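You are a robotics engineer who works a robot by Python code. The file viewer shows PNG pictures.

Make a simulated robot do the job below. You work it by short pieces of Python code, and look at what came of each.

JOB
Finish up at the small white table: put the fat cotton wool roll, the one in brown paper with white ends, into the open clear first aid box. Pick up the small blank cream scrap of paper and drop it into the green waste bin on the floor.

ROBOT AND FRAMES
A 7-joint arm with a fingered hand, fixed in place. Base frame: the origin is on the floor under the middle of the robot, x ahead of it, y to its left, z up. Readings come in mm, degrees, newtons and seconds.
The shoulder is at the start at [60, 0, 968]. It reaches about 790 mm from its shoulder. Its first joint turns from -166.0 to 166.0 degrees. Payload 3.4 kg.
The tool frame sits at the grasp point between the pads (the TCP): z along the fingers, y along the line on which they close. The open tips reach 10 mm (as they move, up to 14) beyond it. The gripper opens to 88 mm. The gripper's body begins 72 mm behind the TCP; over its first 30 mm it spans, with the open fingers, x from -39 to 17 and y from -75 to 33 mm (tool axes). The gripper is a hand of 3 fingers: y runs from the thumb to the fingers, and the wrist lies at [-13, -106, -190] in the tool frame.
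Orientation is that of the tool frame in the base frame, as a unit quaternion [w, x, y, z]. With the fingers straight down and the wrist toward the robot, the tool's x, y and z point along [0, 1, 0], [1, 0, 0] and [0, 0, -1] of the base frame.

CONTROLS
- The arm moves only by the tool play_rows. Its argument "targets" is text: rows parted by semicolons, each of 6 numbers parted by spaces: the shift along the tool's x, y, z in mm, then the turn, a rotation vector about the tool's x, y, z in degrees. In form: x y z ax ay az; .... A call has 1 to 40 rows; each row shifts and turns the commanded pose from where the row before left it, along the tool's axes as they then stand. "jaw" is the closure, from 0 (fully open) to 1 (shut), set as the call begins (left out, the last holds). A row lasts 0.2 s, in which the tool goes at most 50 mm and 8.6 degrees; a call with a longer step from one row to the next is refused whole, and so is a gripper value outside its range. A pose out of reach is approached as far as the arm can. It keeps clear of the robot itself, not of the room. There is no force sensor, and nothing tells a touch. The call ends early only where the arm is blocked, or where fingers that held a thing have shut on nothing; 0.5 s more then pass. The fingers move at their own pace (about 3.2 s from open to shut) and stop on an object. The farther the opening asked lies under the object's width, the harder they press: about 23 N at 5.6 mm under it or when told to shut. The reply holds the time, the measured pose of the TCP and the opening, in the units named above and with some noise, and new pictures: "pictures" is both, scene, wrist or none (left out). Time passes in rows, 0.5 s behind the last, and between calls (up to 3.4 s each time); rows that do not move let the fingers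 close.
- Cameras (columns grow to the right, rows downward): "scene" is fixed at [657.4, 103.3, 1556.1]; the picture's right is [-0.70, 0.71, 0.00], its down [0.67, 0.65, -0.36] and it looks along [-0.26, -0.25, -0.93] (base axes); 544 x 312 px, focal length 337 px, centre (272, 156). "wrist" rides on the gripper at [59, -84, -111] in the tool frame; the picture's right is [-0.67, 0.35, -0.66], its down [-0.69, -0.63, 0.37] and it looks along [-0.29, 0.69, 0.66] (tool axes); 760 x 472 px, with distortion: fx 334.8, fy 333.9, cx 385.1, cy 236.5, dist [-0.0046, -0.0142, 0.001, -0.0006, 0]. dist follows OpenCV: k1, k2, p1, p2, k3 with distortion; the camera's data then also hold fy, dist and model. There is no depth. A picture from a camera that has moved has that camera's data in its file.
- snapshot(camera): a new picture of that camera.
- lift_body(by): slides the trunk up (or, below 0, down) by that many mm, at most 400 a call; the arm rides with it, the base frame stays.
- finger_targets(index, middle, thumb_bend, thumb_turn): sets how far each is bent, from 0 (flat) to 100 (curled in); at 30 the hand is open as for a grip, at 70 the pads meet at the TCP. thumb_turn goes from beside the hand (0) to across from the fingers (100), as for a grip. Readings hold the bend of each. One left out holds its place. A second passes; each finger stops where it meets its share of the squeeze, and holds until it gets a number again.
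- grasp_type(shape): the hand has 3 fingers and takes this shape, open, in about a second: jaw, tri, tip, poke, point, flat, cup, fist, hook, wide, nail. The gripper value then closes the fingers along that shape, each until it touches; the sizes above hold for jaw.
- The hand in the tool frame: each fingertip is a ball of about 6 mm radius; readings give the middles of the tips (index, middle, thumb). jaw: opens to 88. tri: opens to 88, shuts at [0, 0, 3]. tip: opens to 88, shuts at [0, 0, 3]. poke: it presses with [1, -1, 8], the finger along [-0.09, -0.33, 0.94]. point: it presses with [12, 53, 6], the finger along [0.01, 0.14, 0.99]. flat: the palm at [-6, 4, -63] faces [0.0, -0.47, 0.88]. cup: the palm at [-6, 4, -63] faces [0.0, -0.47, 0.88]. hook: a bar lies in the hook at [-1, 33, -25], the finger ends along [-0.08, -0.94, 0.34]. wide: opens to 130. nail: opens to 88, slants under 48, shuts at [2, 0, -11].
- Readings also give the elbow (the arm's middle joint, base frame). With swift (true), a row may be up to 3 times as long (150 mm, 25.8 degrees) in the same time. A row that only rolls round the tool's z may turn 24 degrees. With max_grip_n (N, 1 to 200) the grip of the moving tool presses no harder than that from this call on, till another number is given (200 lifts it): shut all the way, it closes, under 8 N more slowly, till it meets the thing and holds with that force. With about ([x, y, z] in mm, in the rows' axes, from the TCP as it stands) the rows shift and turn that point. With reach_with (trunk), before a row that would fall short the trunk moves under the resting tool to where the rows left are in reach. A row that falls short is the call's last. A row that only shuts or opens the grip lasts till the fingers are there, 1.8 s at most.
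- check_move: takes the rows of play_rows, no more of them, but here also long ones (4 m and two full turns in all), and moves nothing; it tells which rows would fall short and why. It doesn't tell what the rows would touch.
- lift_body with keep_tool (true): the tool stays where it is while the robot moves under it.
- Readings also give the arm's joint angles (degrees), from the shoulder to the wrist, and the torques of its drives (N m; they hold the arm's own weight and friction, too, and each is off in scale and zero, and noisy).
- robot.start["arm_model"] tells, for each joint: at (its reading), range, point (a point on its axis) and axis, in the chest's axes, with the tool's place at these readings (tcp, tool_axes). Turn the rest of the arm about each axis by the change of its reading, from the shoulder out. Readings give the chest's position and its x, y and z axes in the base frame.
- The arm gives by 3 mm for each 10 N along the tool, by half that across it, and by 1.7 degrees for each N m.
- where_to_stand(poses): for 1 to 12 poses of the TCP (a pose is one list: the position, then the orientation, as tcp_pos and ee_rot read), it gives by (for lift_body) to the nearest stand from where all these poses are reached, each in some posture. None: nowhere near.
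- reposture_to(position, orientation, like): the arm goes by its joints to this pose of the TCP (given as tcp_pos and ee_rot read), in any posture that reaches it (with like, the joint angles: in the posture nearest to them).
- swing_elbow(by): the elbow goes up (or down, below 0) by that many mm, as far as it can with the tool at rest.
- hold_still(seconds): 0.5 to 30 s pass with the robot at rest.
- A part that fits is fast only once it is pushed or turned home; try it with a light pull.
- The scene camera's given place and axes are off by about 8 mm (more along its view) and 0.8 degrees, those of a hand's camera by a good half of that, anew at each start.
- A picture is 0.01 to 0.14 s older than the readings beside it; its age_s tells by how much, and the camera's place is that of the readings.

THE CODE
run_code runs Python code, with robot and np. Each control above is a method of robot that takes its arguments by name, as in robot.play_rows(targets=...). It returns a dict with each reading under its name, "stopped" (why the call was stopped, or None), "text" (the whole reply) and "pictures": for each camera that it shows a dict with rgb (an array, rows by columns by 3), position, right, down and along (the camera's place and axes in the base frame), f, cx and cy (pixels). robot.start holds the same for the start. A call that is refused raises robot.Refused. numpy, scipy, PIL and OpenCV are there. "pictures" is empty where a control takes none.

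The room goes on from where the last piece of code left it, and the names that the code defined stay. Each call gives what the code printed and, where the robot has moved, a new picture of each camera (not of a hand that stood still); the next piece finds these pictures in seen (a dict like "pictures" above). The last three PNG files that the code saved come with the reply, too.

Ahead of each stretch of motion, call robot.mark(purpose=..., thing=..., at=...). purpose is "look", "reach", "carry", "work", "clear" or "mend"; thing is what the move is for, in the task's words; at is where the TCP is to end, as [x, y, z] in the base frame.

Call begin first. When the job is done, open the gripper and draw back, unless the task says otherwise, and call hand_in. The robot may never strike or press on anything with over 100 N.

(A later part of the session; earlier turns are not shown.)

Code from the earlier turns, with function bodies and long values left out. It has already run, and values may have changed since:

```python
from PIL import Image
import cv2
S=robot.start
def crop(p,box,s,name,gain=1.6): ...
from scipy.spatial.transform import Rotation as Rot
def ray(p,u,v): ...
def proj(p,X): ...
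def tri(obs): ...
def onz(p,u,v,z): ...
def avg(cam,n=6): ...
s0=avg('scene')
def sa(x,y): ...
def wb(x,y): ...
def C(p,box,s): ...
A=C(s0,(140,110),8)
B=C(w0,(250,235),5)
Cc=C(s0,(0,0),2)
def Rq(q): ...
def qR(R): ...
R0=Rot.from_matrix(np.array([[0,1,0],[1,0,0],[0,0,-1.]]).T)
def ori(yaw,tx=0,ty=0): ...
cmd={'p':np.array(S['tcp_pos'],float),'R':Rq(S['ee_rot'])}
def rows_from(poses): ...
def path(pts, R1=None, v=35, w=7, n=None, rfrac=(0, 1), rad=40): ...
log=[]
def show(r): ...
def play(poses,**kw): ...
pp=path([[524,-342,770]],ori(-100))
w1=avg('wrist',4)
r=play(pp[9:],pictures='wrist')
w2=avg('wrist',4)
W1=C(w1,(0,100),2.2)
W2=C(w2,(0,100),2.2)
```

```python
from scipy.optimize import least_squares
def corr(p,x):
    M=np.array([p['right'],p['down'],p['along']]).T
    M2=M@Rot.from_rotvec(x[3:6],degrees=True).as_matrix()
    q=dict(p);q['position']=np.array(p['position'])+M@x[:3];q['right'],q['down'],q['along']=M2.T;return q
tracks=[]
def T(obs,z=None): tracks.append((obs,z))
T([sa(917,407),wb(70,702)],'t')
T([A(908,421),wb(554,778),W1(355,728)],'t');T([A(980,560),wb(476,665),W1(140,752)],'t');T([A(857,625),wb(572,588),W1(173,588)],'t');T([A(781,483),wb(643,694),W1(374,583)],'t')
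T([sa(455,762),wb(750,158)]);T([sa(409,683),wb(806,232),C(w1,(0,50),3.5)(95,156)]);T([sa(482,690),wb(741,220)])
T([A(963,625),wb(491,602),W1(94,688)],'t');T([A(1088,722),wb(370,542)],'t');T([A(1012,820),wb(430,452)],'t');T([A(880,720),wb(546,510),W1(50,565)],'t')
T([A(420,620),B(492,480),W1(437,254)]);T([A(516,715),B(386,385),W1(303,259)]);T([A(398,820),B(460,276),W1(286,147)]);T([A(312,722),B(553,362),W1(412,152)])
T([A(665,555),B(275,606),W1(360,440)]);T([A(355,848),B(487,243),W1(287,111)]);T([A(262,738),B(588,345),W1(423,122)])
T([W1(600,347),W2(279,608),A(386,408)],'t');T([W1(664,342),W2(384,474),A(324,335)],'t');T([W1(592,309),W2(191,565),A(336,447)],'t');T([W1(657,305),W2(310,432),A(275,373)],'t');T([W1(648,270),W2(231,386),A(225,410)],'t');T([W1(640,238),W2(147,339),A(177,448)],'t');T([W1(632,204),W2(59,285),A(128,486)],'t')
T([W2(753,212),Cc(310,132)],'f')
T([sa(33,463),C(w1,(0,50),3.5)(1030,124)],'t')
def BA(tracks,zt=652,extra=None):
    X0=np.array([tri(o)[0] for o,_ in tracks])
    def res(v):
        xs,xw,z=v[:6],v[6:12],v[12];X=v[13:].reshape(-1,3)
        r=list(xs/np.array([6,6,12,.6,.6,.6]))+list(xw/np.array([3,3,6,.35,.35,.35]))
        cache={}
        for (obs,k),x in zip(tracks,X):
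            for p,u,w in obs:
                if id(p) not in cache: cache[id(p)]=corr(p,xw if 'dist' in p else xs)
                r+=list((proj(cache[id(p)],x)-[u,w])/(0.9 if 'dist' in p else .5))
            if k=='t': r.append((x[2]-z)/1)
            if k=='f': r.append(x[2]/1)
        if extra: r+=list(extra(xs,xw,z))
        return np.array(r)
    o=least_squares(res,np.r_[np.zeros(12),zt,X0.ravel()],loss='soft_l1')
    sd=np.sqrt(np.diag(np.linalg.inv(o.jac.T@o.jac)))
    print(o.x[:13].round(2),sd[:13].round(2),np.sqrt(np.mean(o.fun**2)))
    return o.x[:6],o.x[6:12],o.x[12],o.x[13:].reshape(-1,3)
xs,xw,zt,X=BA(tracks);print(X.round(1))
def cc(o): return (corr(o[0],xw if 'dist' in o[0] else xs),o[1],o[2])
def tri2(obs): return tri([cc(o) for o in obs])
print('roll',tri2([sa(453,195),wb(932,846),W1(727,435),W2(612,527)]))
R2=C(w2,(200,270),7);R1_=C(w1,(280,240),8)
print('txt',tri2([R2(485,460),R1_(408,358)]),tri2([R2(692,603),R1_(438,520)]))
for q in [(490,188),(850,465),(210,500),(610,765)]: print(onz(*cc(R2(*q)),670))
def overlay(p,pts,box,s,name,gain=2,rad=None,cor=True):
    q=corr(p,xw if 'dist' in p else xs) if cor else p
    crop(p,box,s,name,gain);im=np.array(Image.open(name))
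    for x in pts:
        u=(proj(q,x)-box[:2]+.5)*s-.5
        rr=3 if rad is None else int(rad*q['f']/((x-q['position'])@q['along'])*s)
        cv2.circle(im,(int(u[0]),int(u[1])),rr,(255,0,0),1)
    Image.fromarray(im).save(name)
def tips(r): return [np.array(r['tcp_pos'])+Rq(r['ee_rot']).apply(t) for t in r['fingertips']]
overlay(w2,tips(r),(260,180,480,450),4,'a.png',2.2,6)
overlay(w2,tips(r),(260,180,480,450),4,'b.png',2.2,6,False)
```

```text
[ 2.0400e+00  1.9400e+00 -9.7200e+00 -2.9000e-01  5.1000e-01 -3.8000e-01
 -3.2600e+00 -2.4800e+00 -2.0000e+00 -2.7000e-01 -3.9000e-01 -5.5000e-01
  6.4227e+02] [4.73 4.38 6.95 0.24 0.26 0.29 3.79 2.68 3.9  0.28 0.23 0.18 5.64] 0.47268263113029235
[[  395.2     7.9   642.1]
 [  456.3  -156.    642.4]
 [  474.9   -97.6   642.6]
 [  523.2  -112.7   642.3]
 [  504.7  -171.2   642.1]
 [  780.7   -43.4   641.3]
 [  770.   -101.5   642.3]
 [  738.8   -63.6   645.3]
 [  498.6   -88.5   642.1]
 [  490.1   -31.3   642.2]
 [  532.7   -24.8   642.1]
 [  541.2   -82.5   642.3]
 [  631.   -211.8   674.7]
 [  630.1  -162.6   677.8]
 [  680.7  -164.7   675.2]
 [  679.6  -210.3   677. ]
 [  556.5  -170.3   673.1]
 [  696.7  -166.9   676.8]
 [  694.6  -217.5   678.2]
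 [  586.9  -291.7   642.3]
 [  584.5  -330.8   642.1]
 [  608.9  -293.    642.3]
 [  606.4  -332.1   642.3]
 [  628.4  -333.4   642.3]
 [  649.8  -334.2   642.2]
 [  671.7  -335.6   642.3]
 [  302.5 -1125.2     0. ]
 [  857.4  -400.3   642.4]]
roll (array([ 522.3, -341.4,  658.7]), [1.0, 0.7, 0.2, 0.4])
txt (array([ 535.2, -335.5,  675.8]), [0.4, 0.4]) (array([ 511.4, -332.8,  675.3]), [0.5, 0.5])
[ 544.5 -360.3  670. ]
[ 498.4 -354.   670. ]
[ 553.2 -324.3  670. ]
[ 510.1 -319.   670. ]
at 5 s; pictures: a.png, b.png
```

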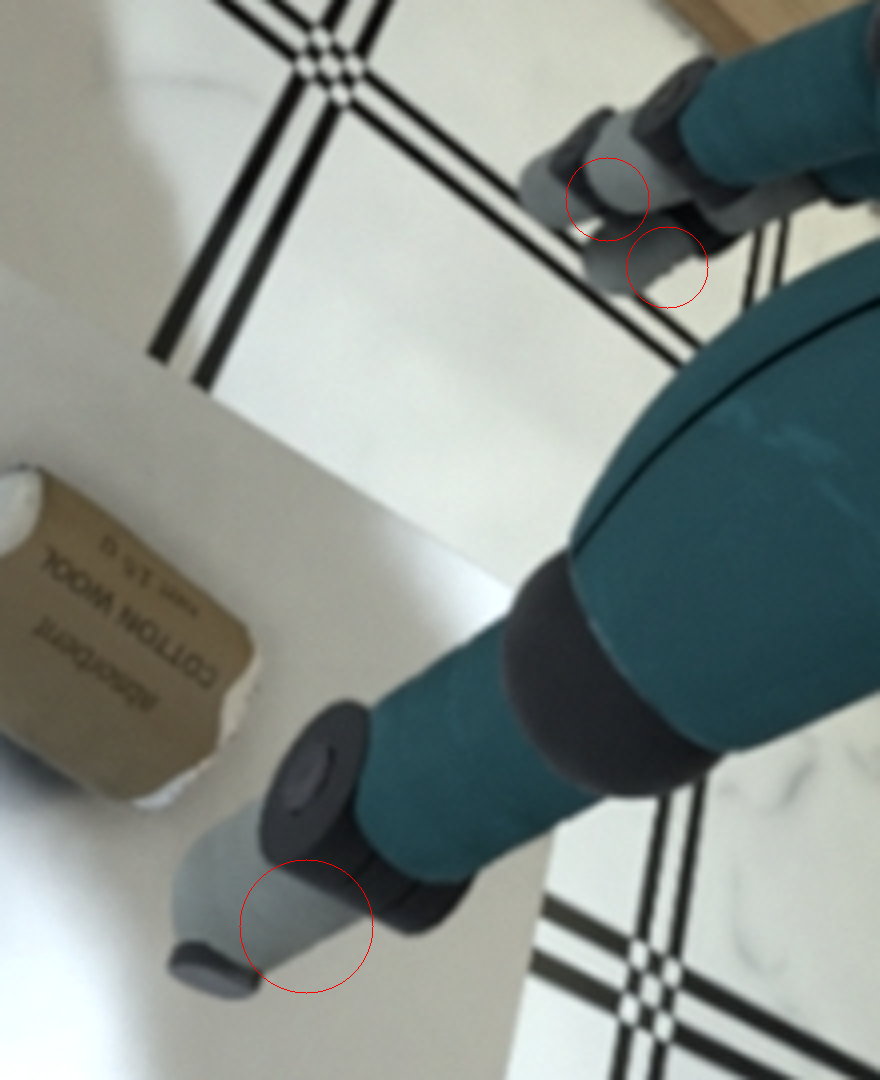

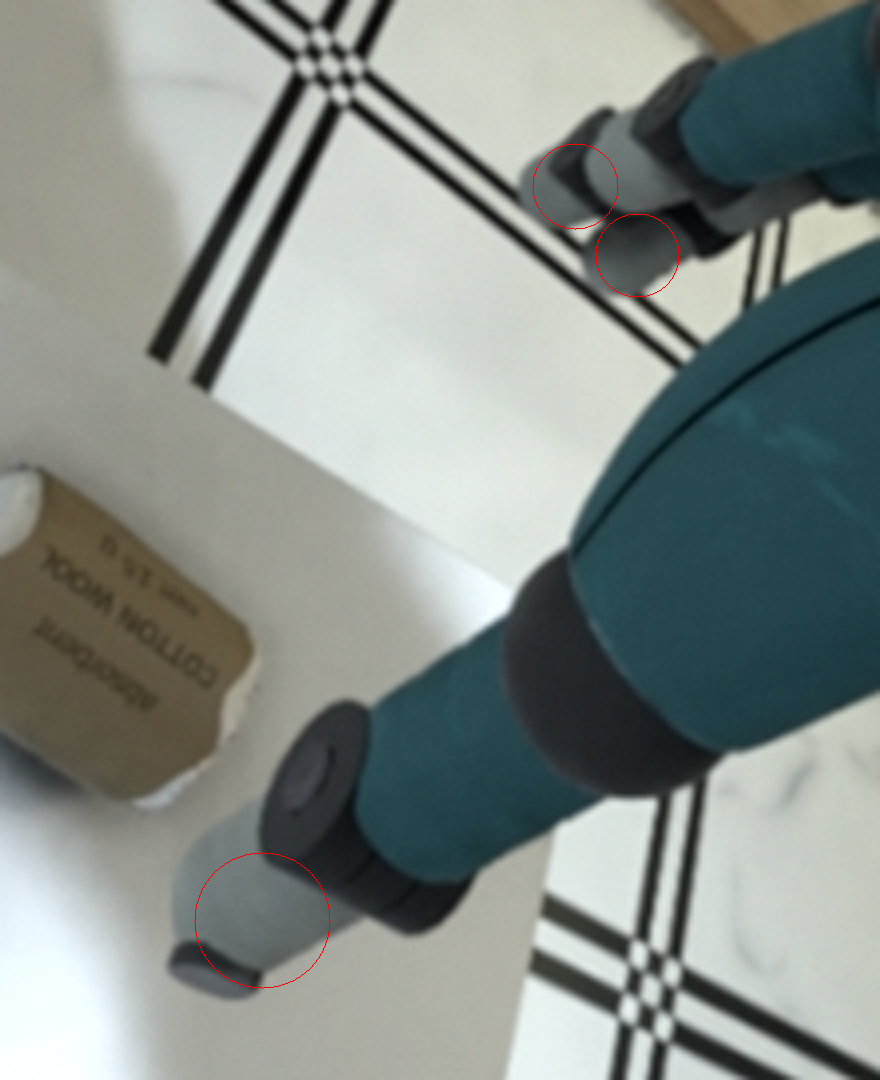

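```python
F2=C(w2,(260,180),4)
r2=r
tp=tips(r2);tipobs=[(w2,tp[0],F2(562,188)[1:],1.5),(w2,tp[1],F2(624,254)[1:],1.5),(w2,tp[2],F2(240,915)[1:],3)]
def ex(xs,xw,z):
    o=[]
    for p,x,uv,s in tipobs: o+=list((proj(corr(p,xw if 'dist' in p else xs),x)-uv)/s)
    return o
xs,xw,zt,X=BA(tracks,extra=ex);print(X.round(1)[[0,8,9,10,11,12,13,14,15,16]])
print('roll',tri2([sa(453,195),wb(932,846),W1(727,435),W2(612,527)]))
print('txt',tri2([R2(485,460),R1_(408,358)]),tri2([R2(692,603),R1_(438,520)]))
for q in [(490,188),(850,465),(210,500),(610,765)]: print(onz(*cc(R2(*q)),zt+18))
overlay(w2,tips(r),(260,180,480,450),4,'a.png',2.2,6)
overlay(s0,tips(S),(230,90,320,170),10,'b.png',2.2,6)
D=C(w1,(0,50),3.5)
for z in (700,710,720):
    print(z,'s',[onz(*cc(A(*q)),z)[:2] for q in [(545,348),(775,610),(320,990),(105,770),(550,820)]])
    print(z,'w0',[onz(*cc(B(*q)),z)[:2] for q in [(180,520),(515,68),(742,320),(330,270)]])
    print(z,'w1',[onz(*cc(D(*q)),z)[:2] for q in [(240,550),(600,940),(905,520),(550,145)]])
```

```text
[ 1.2000e+00 -4.2700e+00 -6.1600e+00 -4.2000e-01  5.7000e-01 -3.1000e-01
  3.6900e+00 -1.8900e+00 -3.0600e+00 -4.0000e-01 -7.3000e-01 -3.3000e-01
  6.5001e+02] [4.23 4.07 4.13 0.24 0.24 0.26 0.83 0.93 1.69 0.21 0.17 0.16 1.92] 0.5359866419944336
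[[ 394.2    5.8  649.9]
 [ 496.3  -90.1  649.8]
 [ 488.3  -33.3  650. ]
 [ 530.5  -27.   649.9]
 [ 538.6  -84.2  650.1]
 [ 627.4 -212.8  681.6]
 [ 626.6 -164.1  684.9]
 [ 676.7 -166.1  682.5]
 [ 675.5 -211.3  684.1]
 [ 553.6 -171.5  680.2]]
roll (array([ 519.5, -340.4,  665.7]), [0.8, 0.7, 0.4, 0.4])
txt (array([ 532.1, -334.6,  682.6]), [0.1, 0.1]) (array([ 508.5, -331.9,  682.1]), [0.2, 0.2])
[ 539.1 -362.6  668. ]
[ 491.8 -355.9  668. ]
[ 548.1 -325.7  668. ]
[ 503.8 -320.1  668. ]
700 s [array([ 534.9, -249. ]), array([ 543.3, -125.6]), array([ 728.5, -137.3]), array([ 732. , -240.4]), array([ 642.1, -126.2])]
700 w0 [array([ 548.9, -127.4]), array([ 743.1, -136.9]), array([ 732.1, -262.5]), array([ 635.5, -122.7])]
700 w1 [array([ 631.3, -120.3]), array([ 534. , -170.1]), array([ 635.3, -267.2]), array([ 750.3, -195.5])]
710 s [array([ 536.3, -244.9]), array([ 544.6, -122.9]), array([ 727.6, -134.5]), array([ 731.1, -236.4]), array([ 642.2, -123.5])]
710 w0 [array([ 545. , -124.3]), array([ 734.7, -133.7]), array([ 723.9, -256.4]), array([ 629.6, -119.8])]
710 w1 [array([ 626.7, -119.8]), array([ 532.6, -168. ]), array([ 630.6, -261.9]), array([ 741.8, -192.5])]
720 s [array([ 537.7, -240.9]), array([ 545.9, -120.3]), array([ 726.8, -131.8]), array([ 730.2, -232.4]), array([ 642.4, -120.9])]
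720 w0 [array([ 541.1, -121.3]), array([ 726.3, -130.5]), array([ 715.8, -250.3]), array([ 623.6, -116.9])]
720 w1 [array([ 622.1, -119.3]), array([ 531.2, -165.8]), array([ 625.8, -256.6]), array([ 733.3, -189.6])]
at 5 s; pictures: a.png, b.png
```

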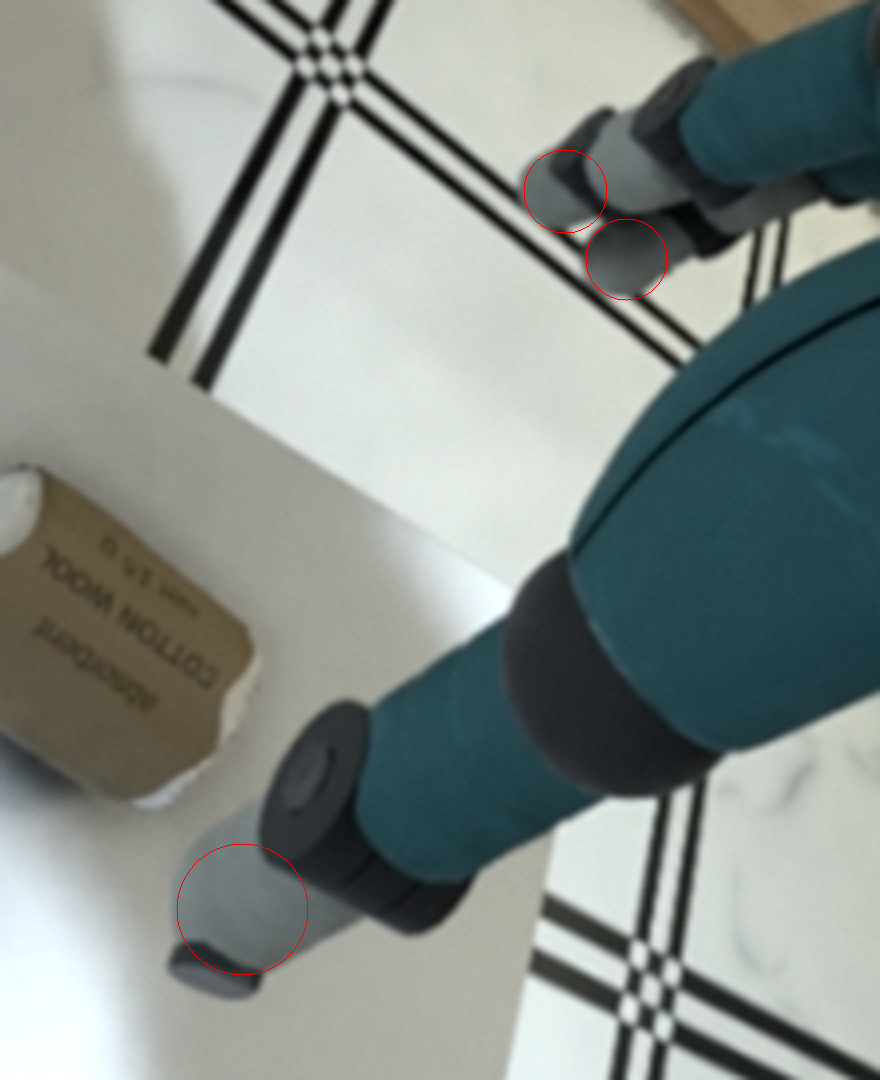

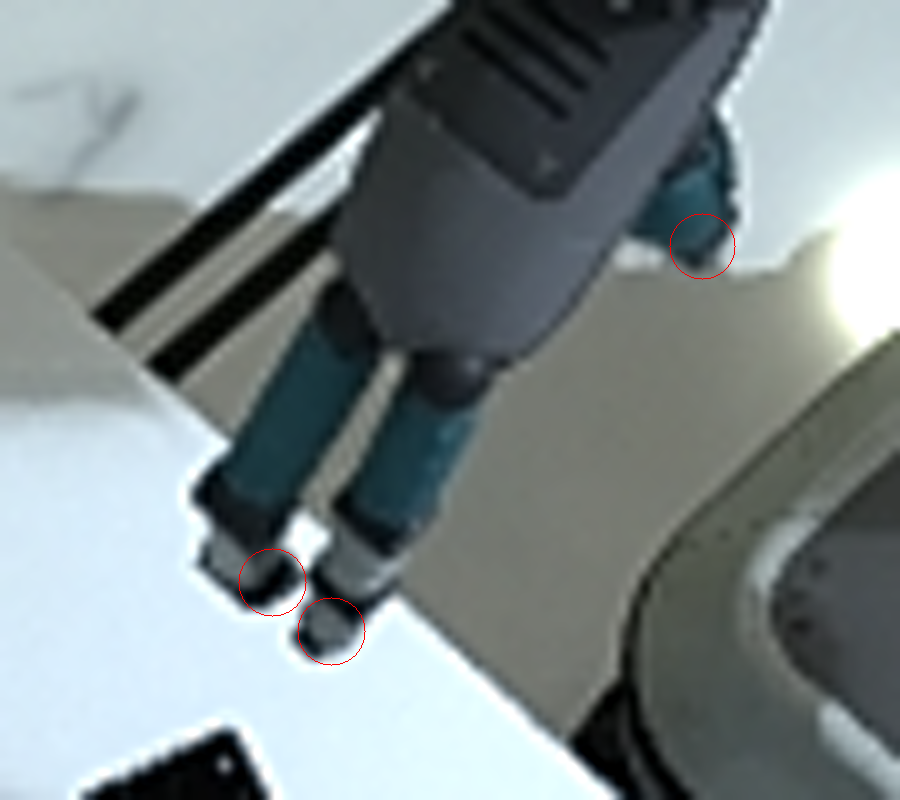

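```python
robot.mark(purpose='reach',thing='fat cotton wool roll',at=[520,-340.5,667])
r=play(path([[521.5,-340.5,665.5]],ori(-98),v=25),jaw=0.25,pictures='wrist');w3=avg('wrist',3);r3=r
crop(w3,(150,130,560,472),2.5,'a.png',2.2)
```

```text
stopped None
t 7.2
tcp_pos [522.3, -340.5, 665.7]
ee_rot [0.003, 0.997, -0.071, 0.0]
opening 67.0
shape jaw
bend [41.0, 40.0, 39.0, 99.0]
fingertips [[4.6, 38.0, 3.2], [-8.8, 39.6, 3.9], [-0.4, -39.8, 3.3]]
joint angles [17.1, 71.8, -18.1, 58.5, -27.5, 44.6, 95.4]
joint torques [0.35, -13.37, -2.0, -4.58, -0.27, -0.03, 0.03]
elbow [301.8, -85.4, 1015.6]
chest position [0.2, -0.3, 967.4]
at 7 s; pictures: scene, wrist, a.png
```

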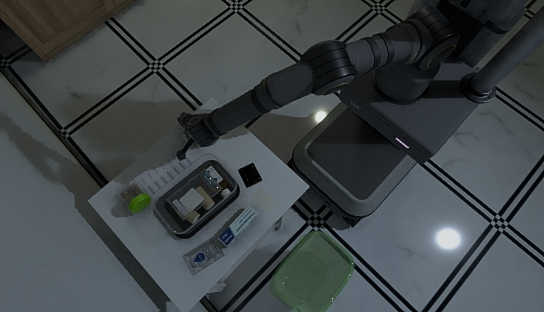

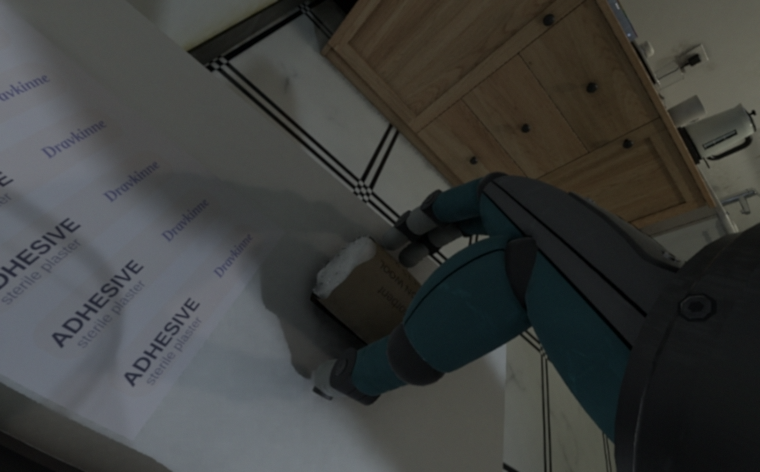

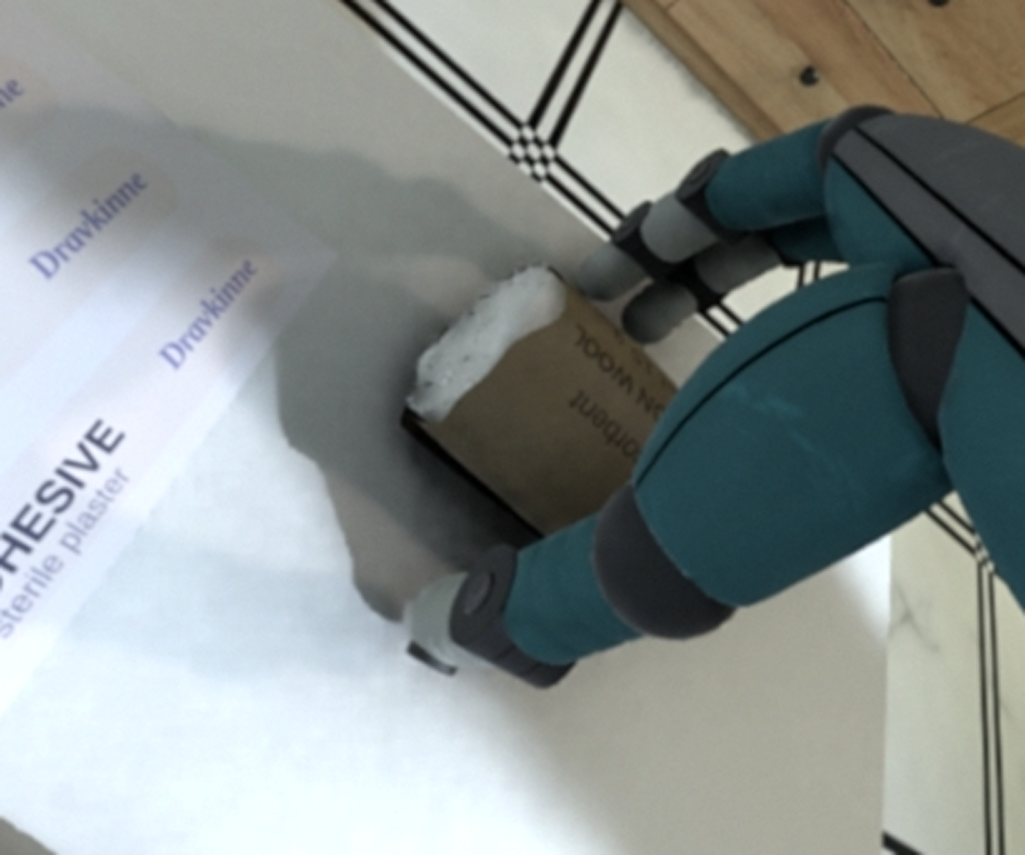

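```python
r=play([(cmd['p'],cmd['R'])],jaw=1,max_grip_n=8,pictures='wrist');w4=avg('wrist',3);r4=r
crop(w4,(150,130,560,472),2.5,'a.png',2.2)
```

```text
stopped None
t 10.4
tcp_pos [522.4, -340.5, 666.2]
ee_rot [0.003, 0.997, -0.071, 0.001]
opening 0.6
shape jaw
bend [71.0, 71.0, 62.0, 100.0]
fingertips [[4.1, 0.9, 2.7], [-10.6, 0.9, 3.6], [0.1, -16.2, 3.5]]
joint angles [17.1, 71.7, -18.1, 58.6, -27.5, 44.5, 95.4]
joint torques [0.19, -13.42, -2.1, -4.05, -0.26, 0.07, 0.0]
elbow [300.7, -87.0, 1018.3]
chest position [0.2, -0.3, 967.4]
at 11 s; pictures: scene, wrist, a.png
```

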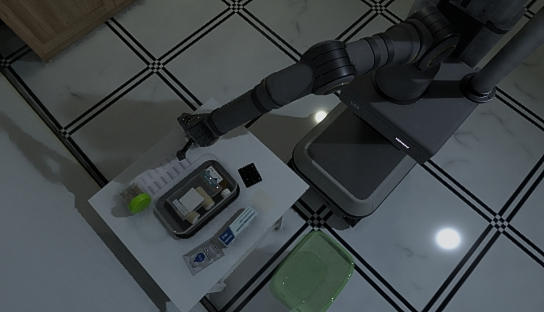

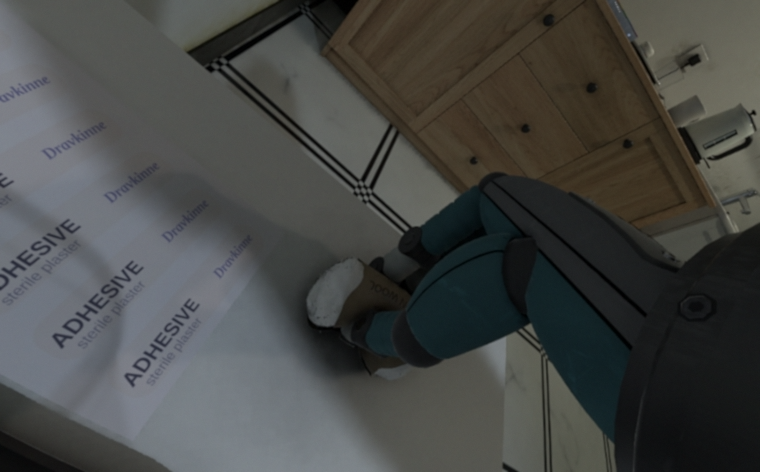

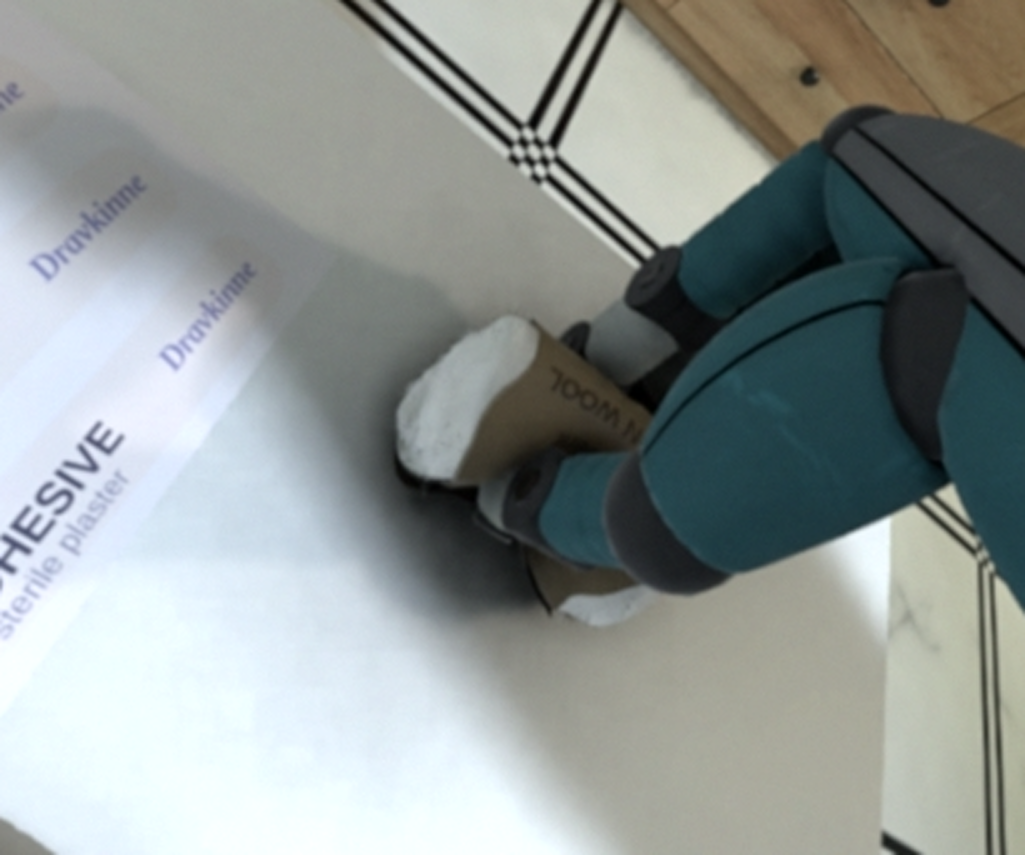

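```python
robot.mark(purpose='carry',thing='fat cotton wool roll',at=[610,-190,702])
pp=path([[524,-338,780],[610,-190,780],[610,-190,755]],ori(-90),v=24,rad=50)
r=play(pp,jaw=0.82,pictures='wrist');w5=avg('wrist',3);r5=r;s5=avg('scene',3)
crop(w5,(100,100,560,472),2.5,'a.png',2.2)
crop(s5,(120,100,300,260),6,'b.png',2.2)
```

```text
stopped None
t 14.0
tcp_pos [612.1, -188.3, 757.0]
ee_rot [0.0, 1.0, -0.001, 0.001]
opening 14.8
shape jaw
bend [60.0, 64.0, 66.0, 100.0]
fingertips [[5.0, 18.0, 3.0], [-8.9, 12.5, 3.0], [-0.4, -10.6, 3.1]]
joint angles [2.7, 65.1, -13.1, 51.0, -28.1, 62.1, 95.3]
joint torques [-0.17, -14.05, -1.8, -4.58, -0.42, -0.06, 0.05]
elbow [311.0, -20.7, 1047.9]
chest position [0.3, -0.0, 967.3]
at 14 s; pictures: scene, wrist, a.png, b.png
```

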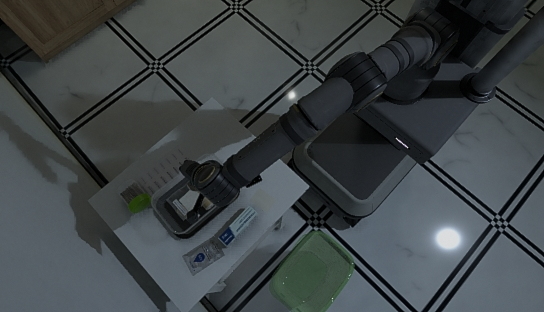

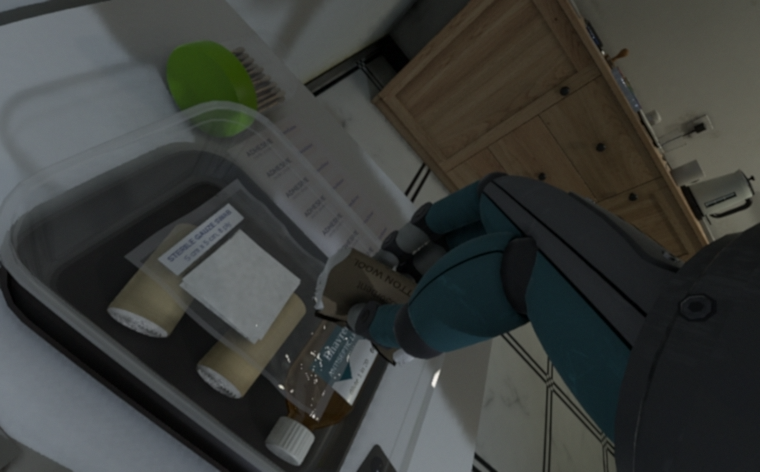

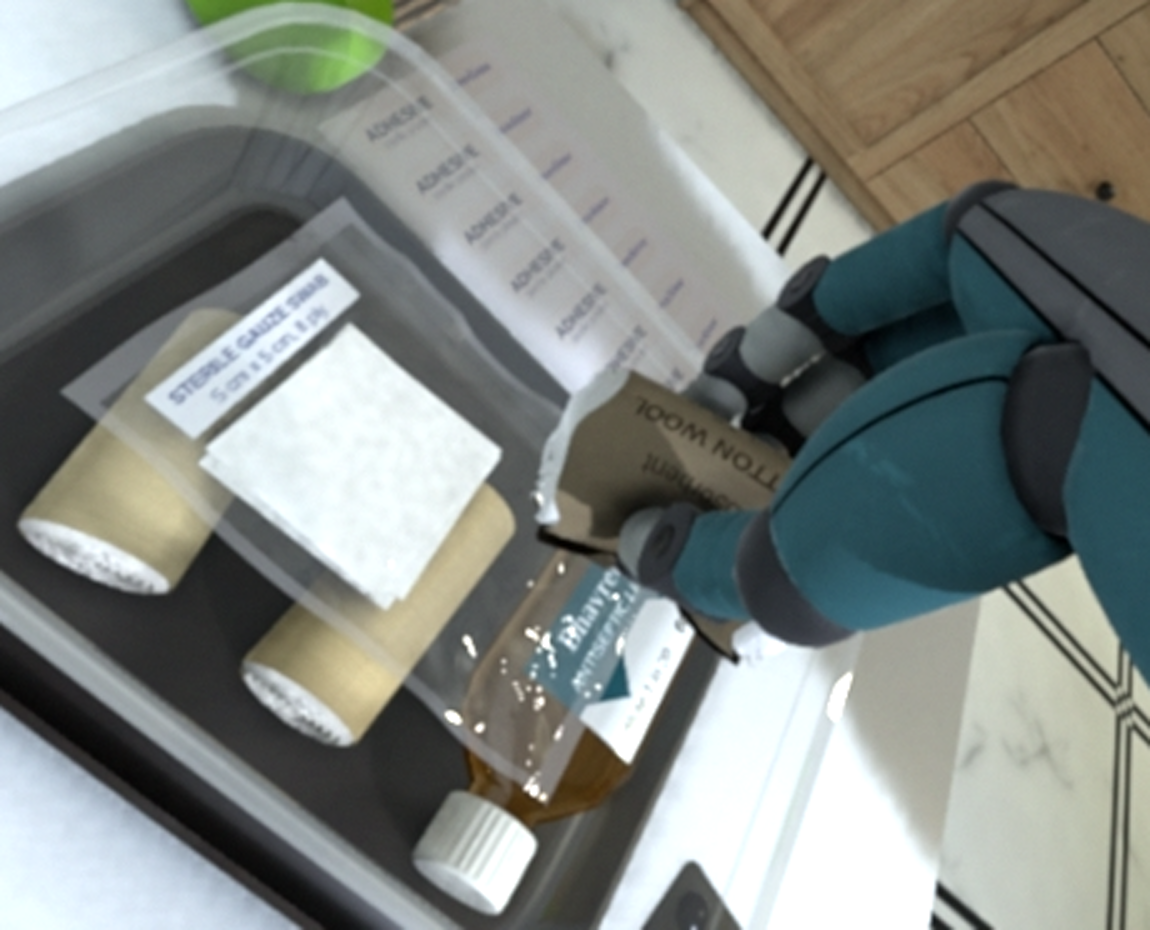

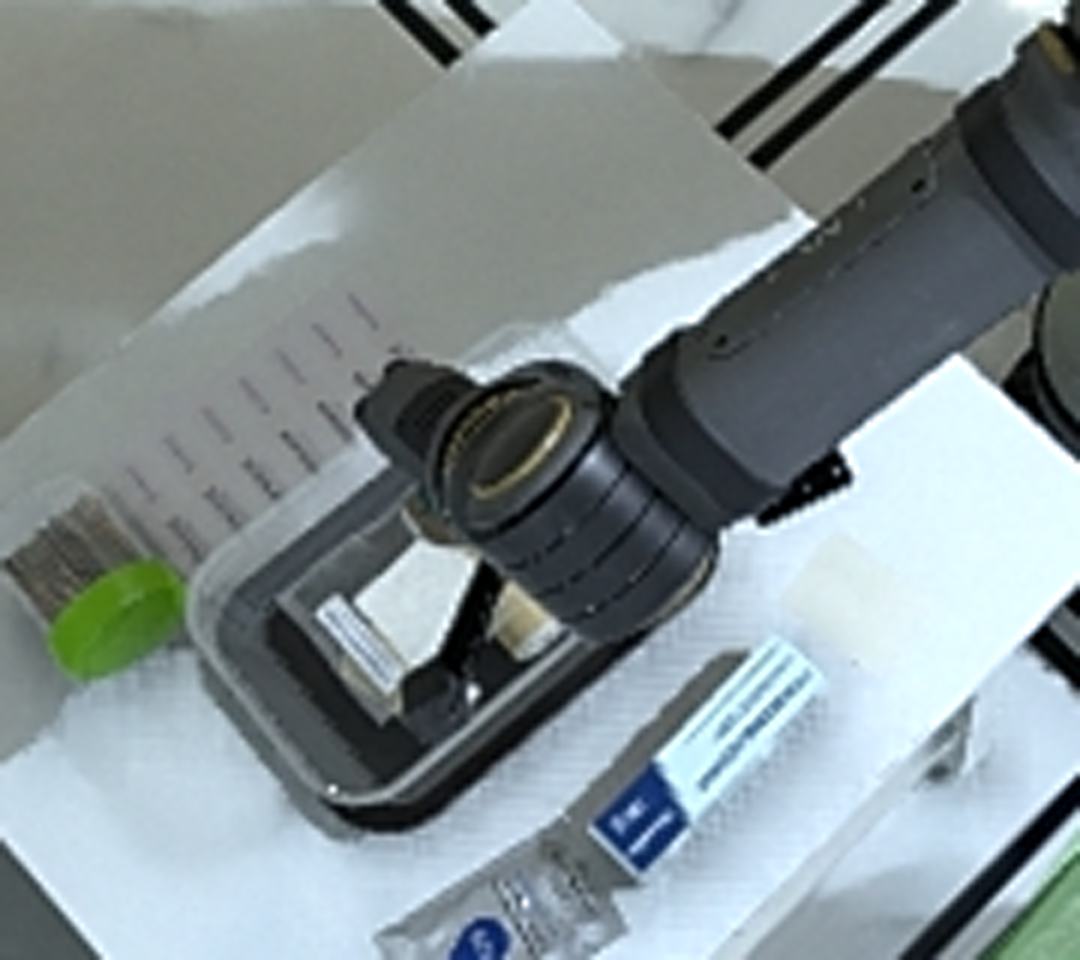

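```python
W5=C(w5,(100,100),2.5)
for k,a,b in [('gz1',(502,453),(695,578)),('gz2',(388,606),(484,587)),('gz4',(348,322),(657,418)),('lab1',(627,764),(573,876)),('bag',(545,802),(461,816)),('bag2',(62,391),(412,313)),('bag3',(345,197),(731,353)),('lb',(145,397),(457,352)),('lb2',(322,258),(675,369))]:
    print(k,tri2([W5(*a),D(*b)]))
```

```text
gz1 (array([ 626.2, -211.6,  684.5]), [0.3, 0.3])
gz2 (array([ 626.5, -164.7,  685.1]), [0.2, 0.2])
gz4 (array([ 675.3, -211.5,  683.9]), [0.5, 0.5])
lab1 (array([ 552.9, -171.1,  681.1]), [0.3, 0.3])
bag (array([ 570.8, -151.9,  684.9]), [0.1, 0.1])
bag2 (array([ 701.2, -159.6,  687. ]), [0.3, 0.3])
bag3 (array([ 697.3, -235.4,  686. ]), [0.0, 0.0])
lb (array([ 690.9, -167.9,  686.7]), [0.1, 0.1])
lb2 (array([ 689.9, -218.3,  686.5]), [0.5, 0.5])
at 14 s; pictures: none, as the robot has not moved
```

```python
r=play(path([[606,-190,701]],v=18))
robot.mark(purpose='clear',thing='fat cotton wool roll',at=[600,-185,770])
r=play([(cmd['p'],cmd['R'])],jaw=0.38,pictures='wrist');w6=avg('wrist',3);r6=r
crop(w6,(100,100,560,472),2.5,'a.png',2.2)
```

```text
stopped None
t 15.6
tcp_pos [606.8, -190.4, 701.1]
ee_rot [0.0, 1.0, -0.001, 0.001]
opening 14.7
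shape jaw
bend [60.0, 65.0, 66.0, 100.0]
fingertips [[5.0, 18.0, 3.0], [-8.9, 12.5, 3.0], [-0.4, -10.6, 3.1]]
joint angles [2.5, 70.9, -14.0, 51.2, -28.3, 57.2, 98.9]
joint torques [-0.1, -14.06, -1.83, -4.32, -0.36, -0.04, 0.09]
elbow [314.9, -22.5, 1019.5]
chest position [0.3, -0.0, 967.3]
stopped None
t 16.6
tcp_pos [606.7, -190.4, 701.1]
ee_rot [0.0, 1.0, -0.001, 0.001]
opening 53.6
shape jaw
bend [45.0, 45.0, 46.0, 99.0]
fingertips [[4.2, 33.3, 2.8], [-9.4, 33.3, 3.5], [-0.3, -33.7, 2.1]]
joint angles [2.5, 70.9, -14.0, 51.2, -28.3, 57.2, 98.9]
joint torques [-0.05, -13.73, -1.76, -4.51, -0.33, 0.01, 0.04]
elbow [314.9, -22.5, 1019.5]
chest position [0.3, -0.0, 967.3]
at 17 s; pictures: scene, wrist, a.png
```

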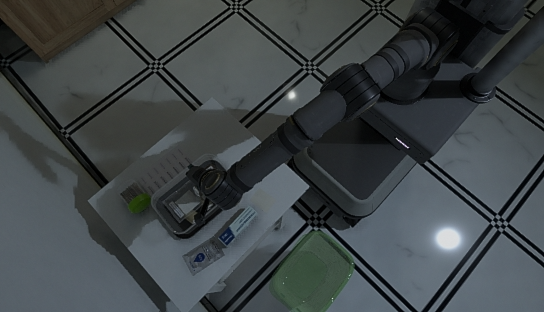

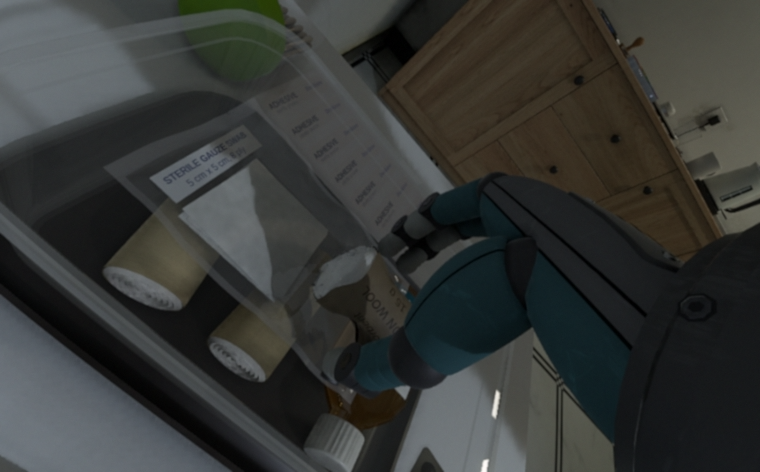

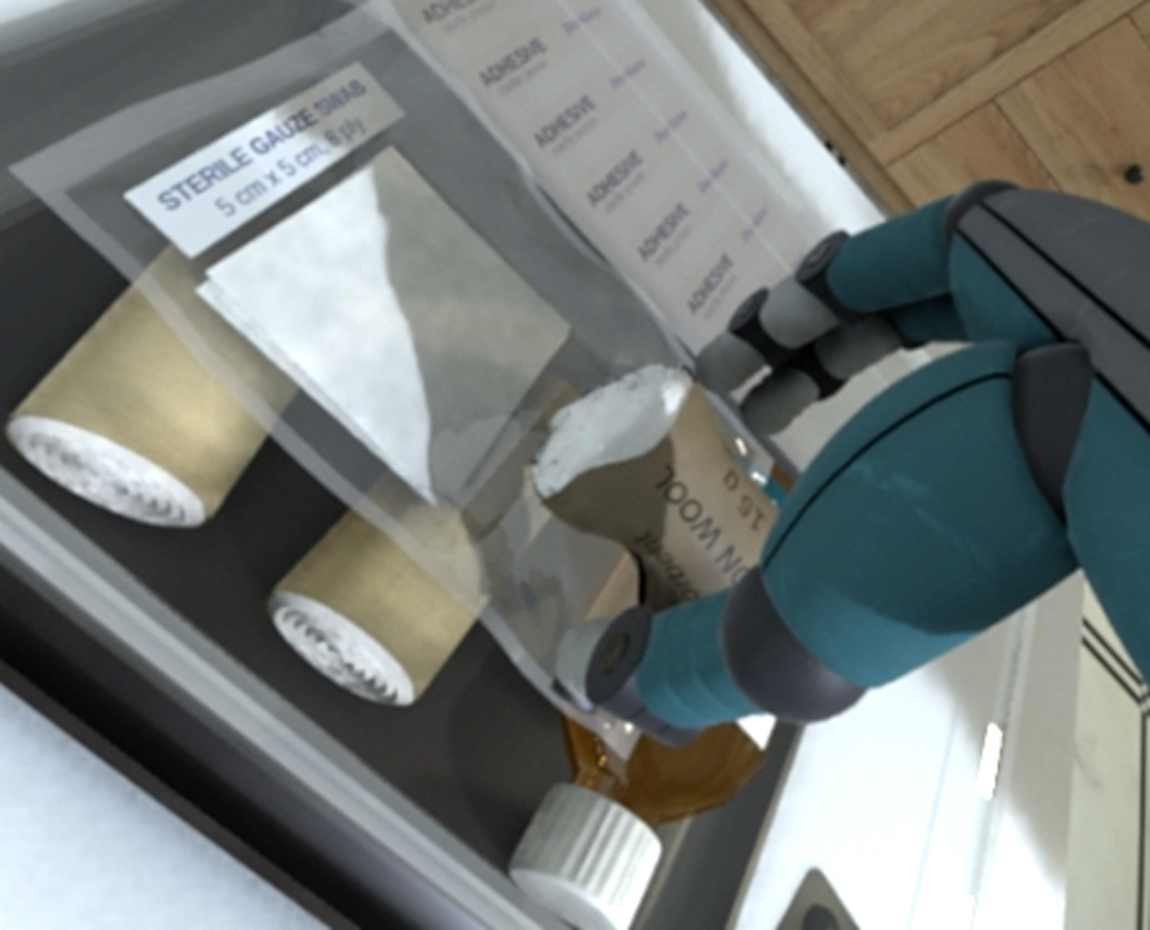

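```python
r=play(path([[604,-188,765]],v=28),pictures='wrist');w7=r['pictures']['wrist']
robot.mark(purpose='reach',thing='blank cream scrap of paper',at=[513.5,-58.6,658])
r=play(path([[513.5,-58.6,770],[513.5,-58.6,690]],ori(-82),v=28,rad=50),jaw=0.66,pictures='wrist');w8=avg('wrist',6);r8=r;s8=avg('scene',4)
crop(w7,(100,100,560,472),2.5,'c.png',2.2)
crop(w8,(100,100,560,472),2.5,'a.png',2.0)
crop(s8,(120,100,300,260),6,'b.png',2.2)
```

```text
stopped None
t 18.1
tcp_pos [604.2, -187.9, 765.9]
ee_rot [-0.001, 1.0, -0.002, 0.002]
opening 53.7
shape jaw
bend [45.0, 45.0, 46.0, 99.0]
fingertips [[4.2, 33.3, 2.8], [-8.7, 34.5, 2.4], [-0.3, -33.7, 2.1]]
joint angles [1.6, 61.6, -14.3, 55.9, -27.7, 60.7, 95.5]
joint torques [0.42, -13.12, -1.66, -5.16, -0.33, 0.09, 0.01]
elbow [306.0, -15.2, 1061.3]
chest position [0.3, -0.0, 967.3]
stopped None
t 20.6
tcp_pos [513.3, -56.9, 691.1]
ee_rot [0.001, 0.998, 0.069, -0.001]
opening 29.6
shape jaw
bend [57.0, 56.0, 57.0, 100.0]
fingertips [[4.7, 20.9, 2.7], [-9.1, 20.3, 2.7], [-0.6, -21.3, 3.5]]
joint angles [-18.9, 50.5, -15.8, 94.9, -38.2, 43.2, 120.7]
joint torques [0.27, -10.94, -1.62, -3.69, -0.19, 0.26, 0.04]
elbow [273.1, 62.8, 1108.7]
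chest position [0.4, 1.5, 967.7]
at 21 s; pictures: scene, wrist, c.png, a.png, b.png
```

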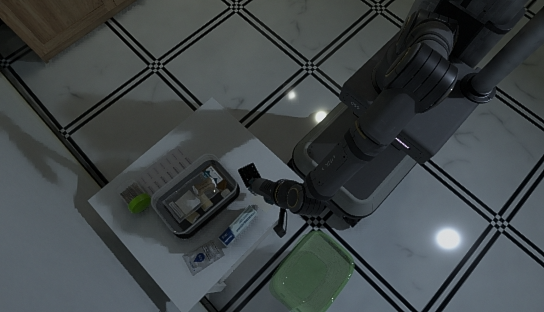

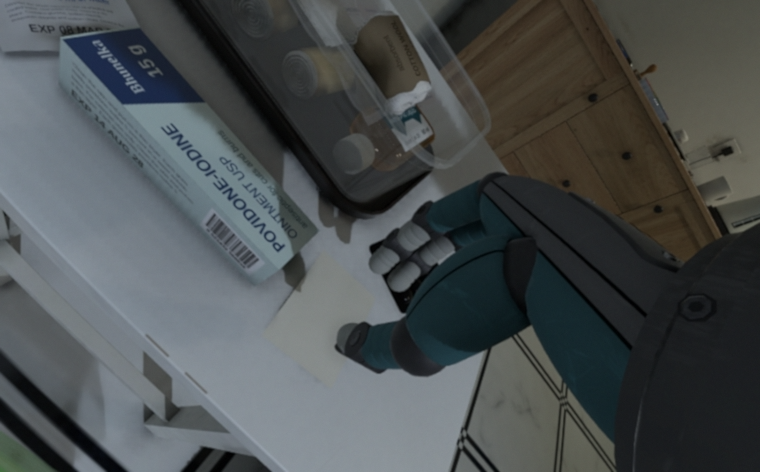

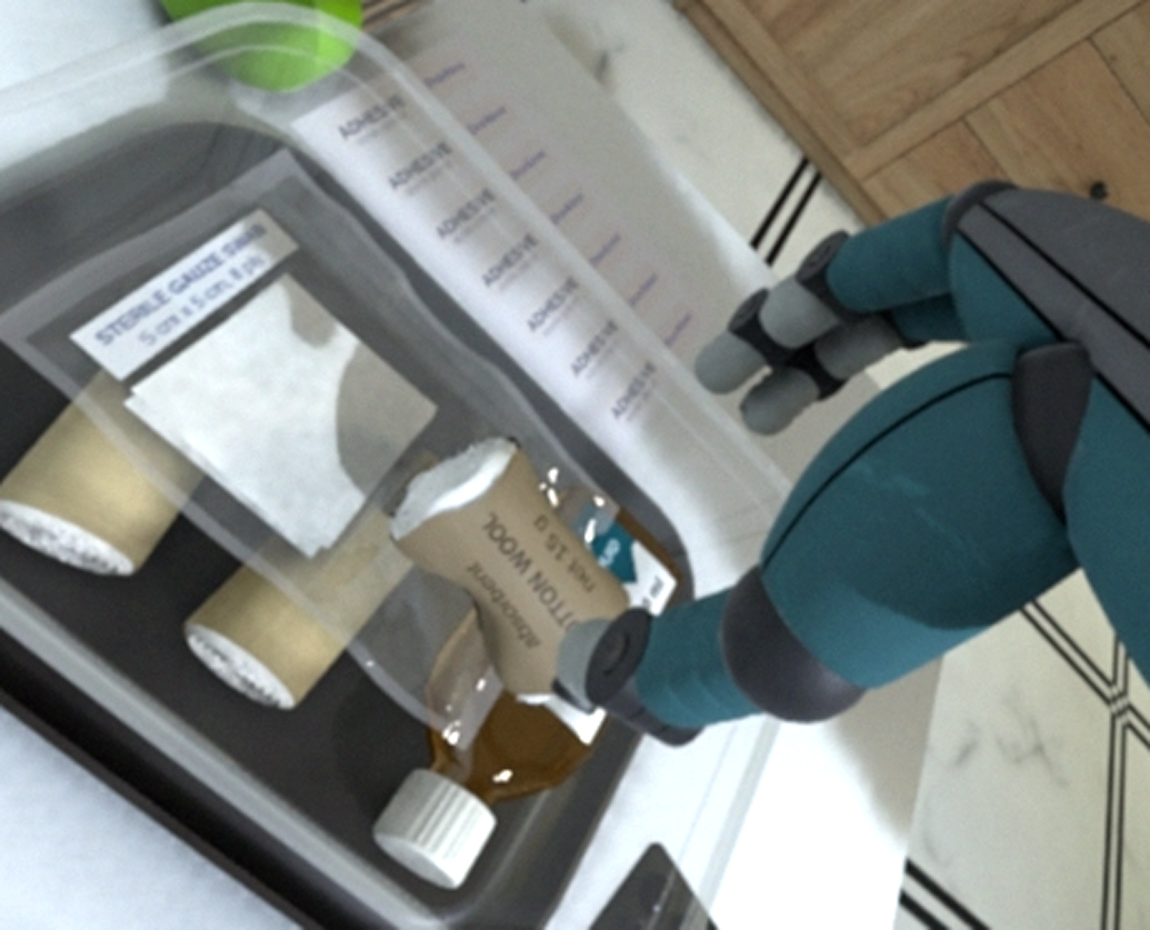

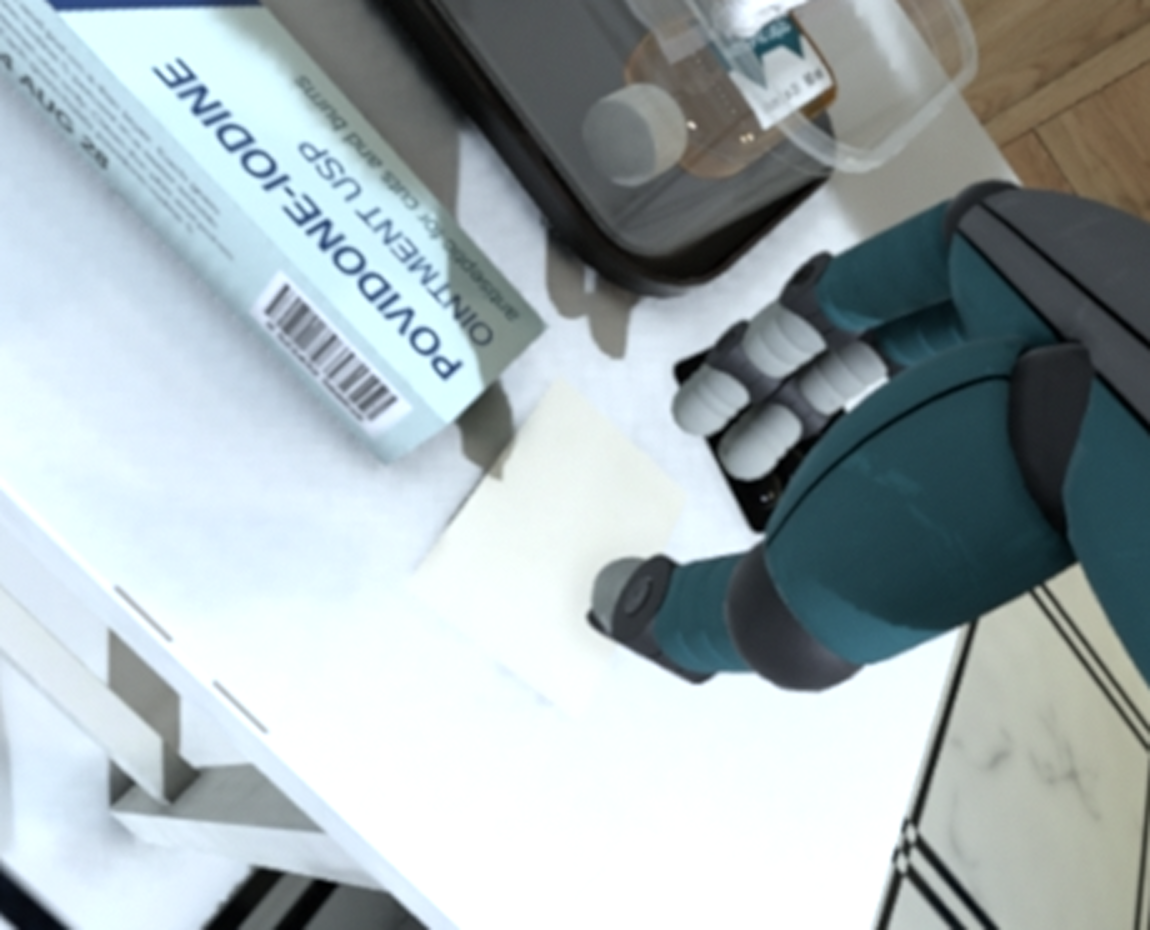

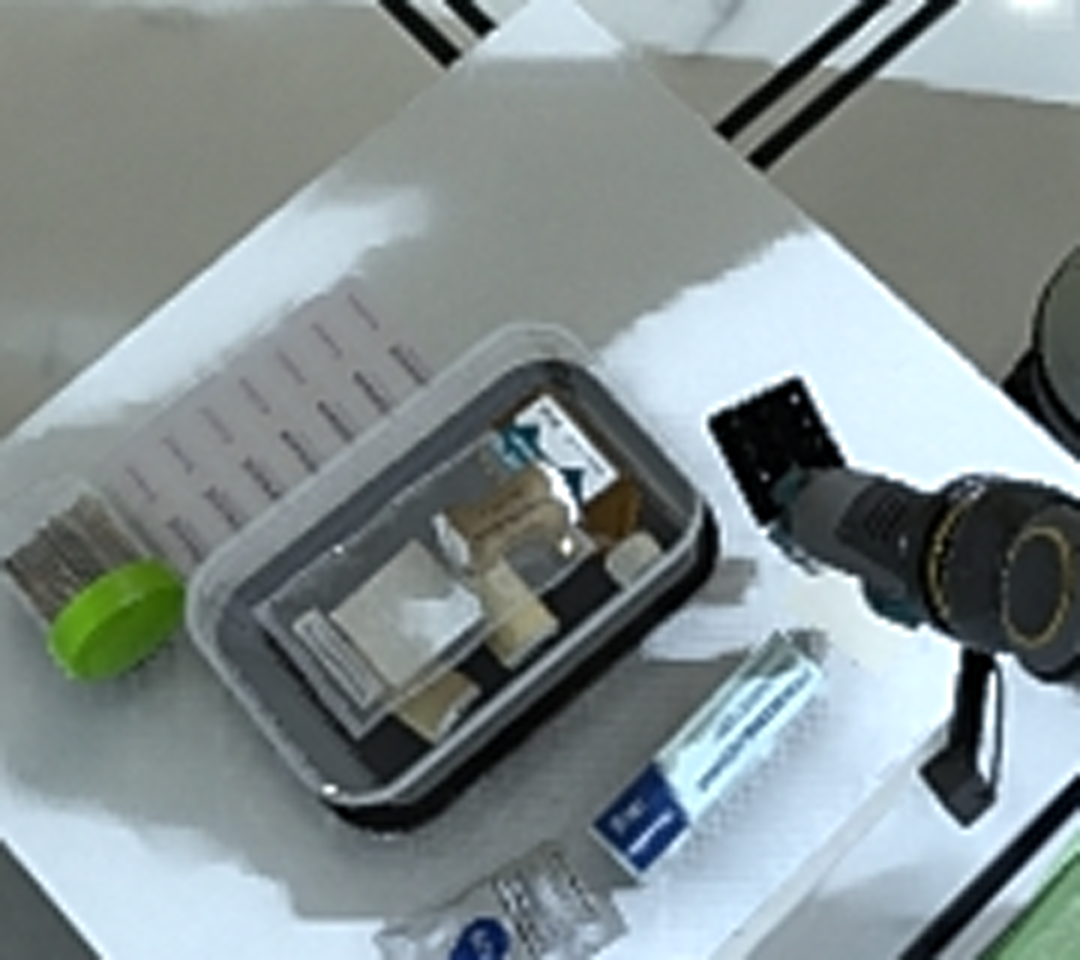

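```python
def stretch(p,box,s,name,lo=70,hi=135):
    x0,y0,x1,y1=box
    c=np.clip((p['rgb'][y0:y1,x0:x1].astype(np.float32)-lo)/(hi-lo)*255,0,255).astype(np.uint8)
    Image.fromarray(cv2.resize(c,None,fx=s,fy=s,interpolation=cv2.INTER_CUBIC)).save(name)
stretch(w8,(245,230,425,410),6,'a.png',90,145)
W8=C(w8,(100,100),2.5)
for q in [(561,378),(686,497),(406,585),(579,718),(672,366),(756,535)]: print(onz(*cc(W8(*q)),650))
print(tri2([W8(561,378),W1(50,565),A(880,720),wb(546,510)]),tri2([W8(686,497),W1(94,688),A(963,625),wb(491,602)]))
overlay(w8,tips(r8),(300,200,460,380),6,'b.png',1.8,6)
```

```text
[539.5 -85.4 650. ]
[496.2 -91.  650. ]
[531.9 -26.8 650. ]
[487.3 -33.3 650. ]
[ 521.1 -116.   650. ]
[ 473.7 -100.7  650. ]
(array([539.1, -83.6, 652.2]), [0.7, 1.4, 0.6, 1.6]) (array([496. , -89.1, 651.5]), [1.0, 1.4, 1.8, 0.7])
at 21 s; pictures: a.png, b.png
```

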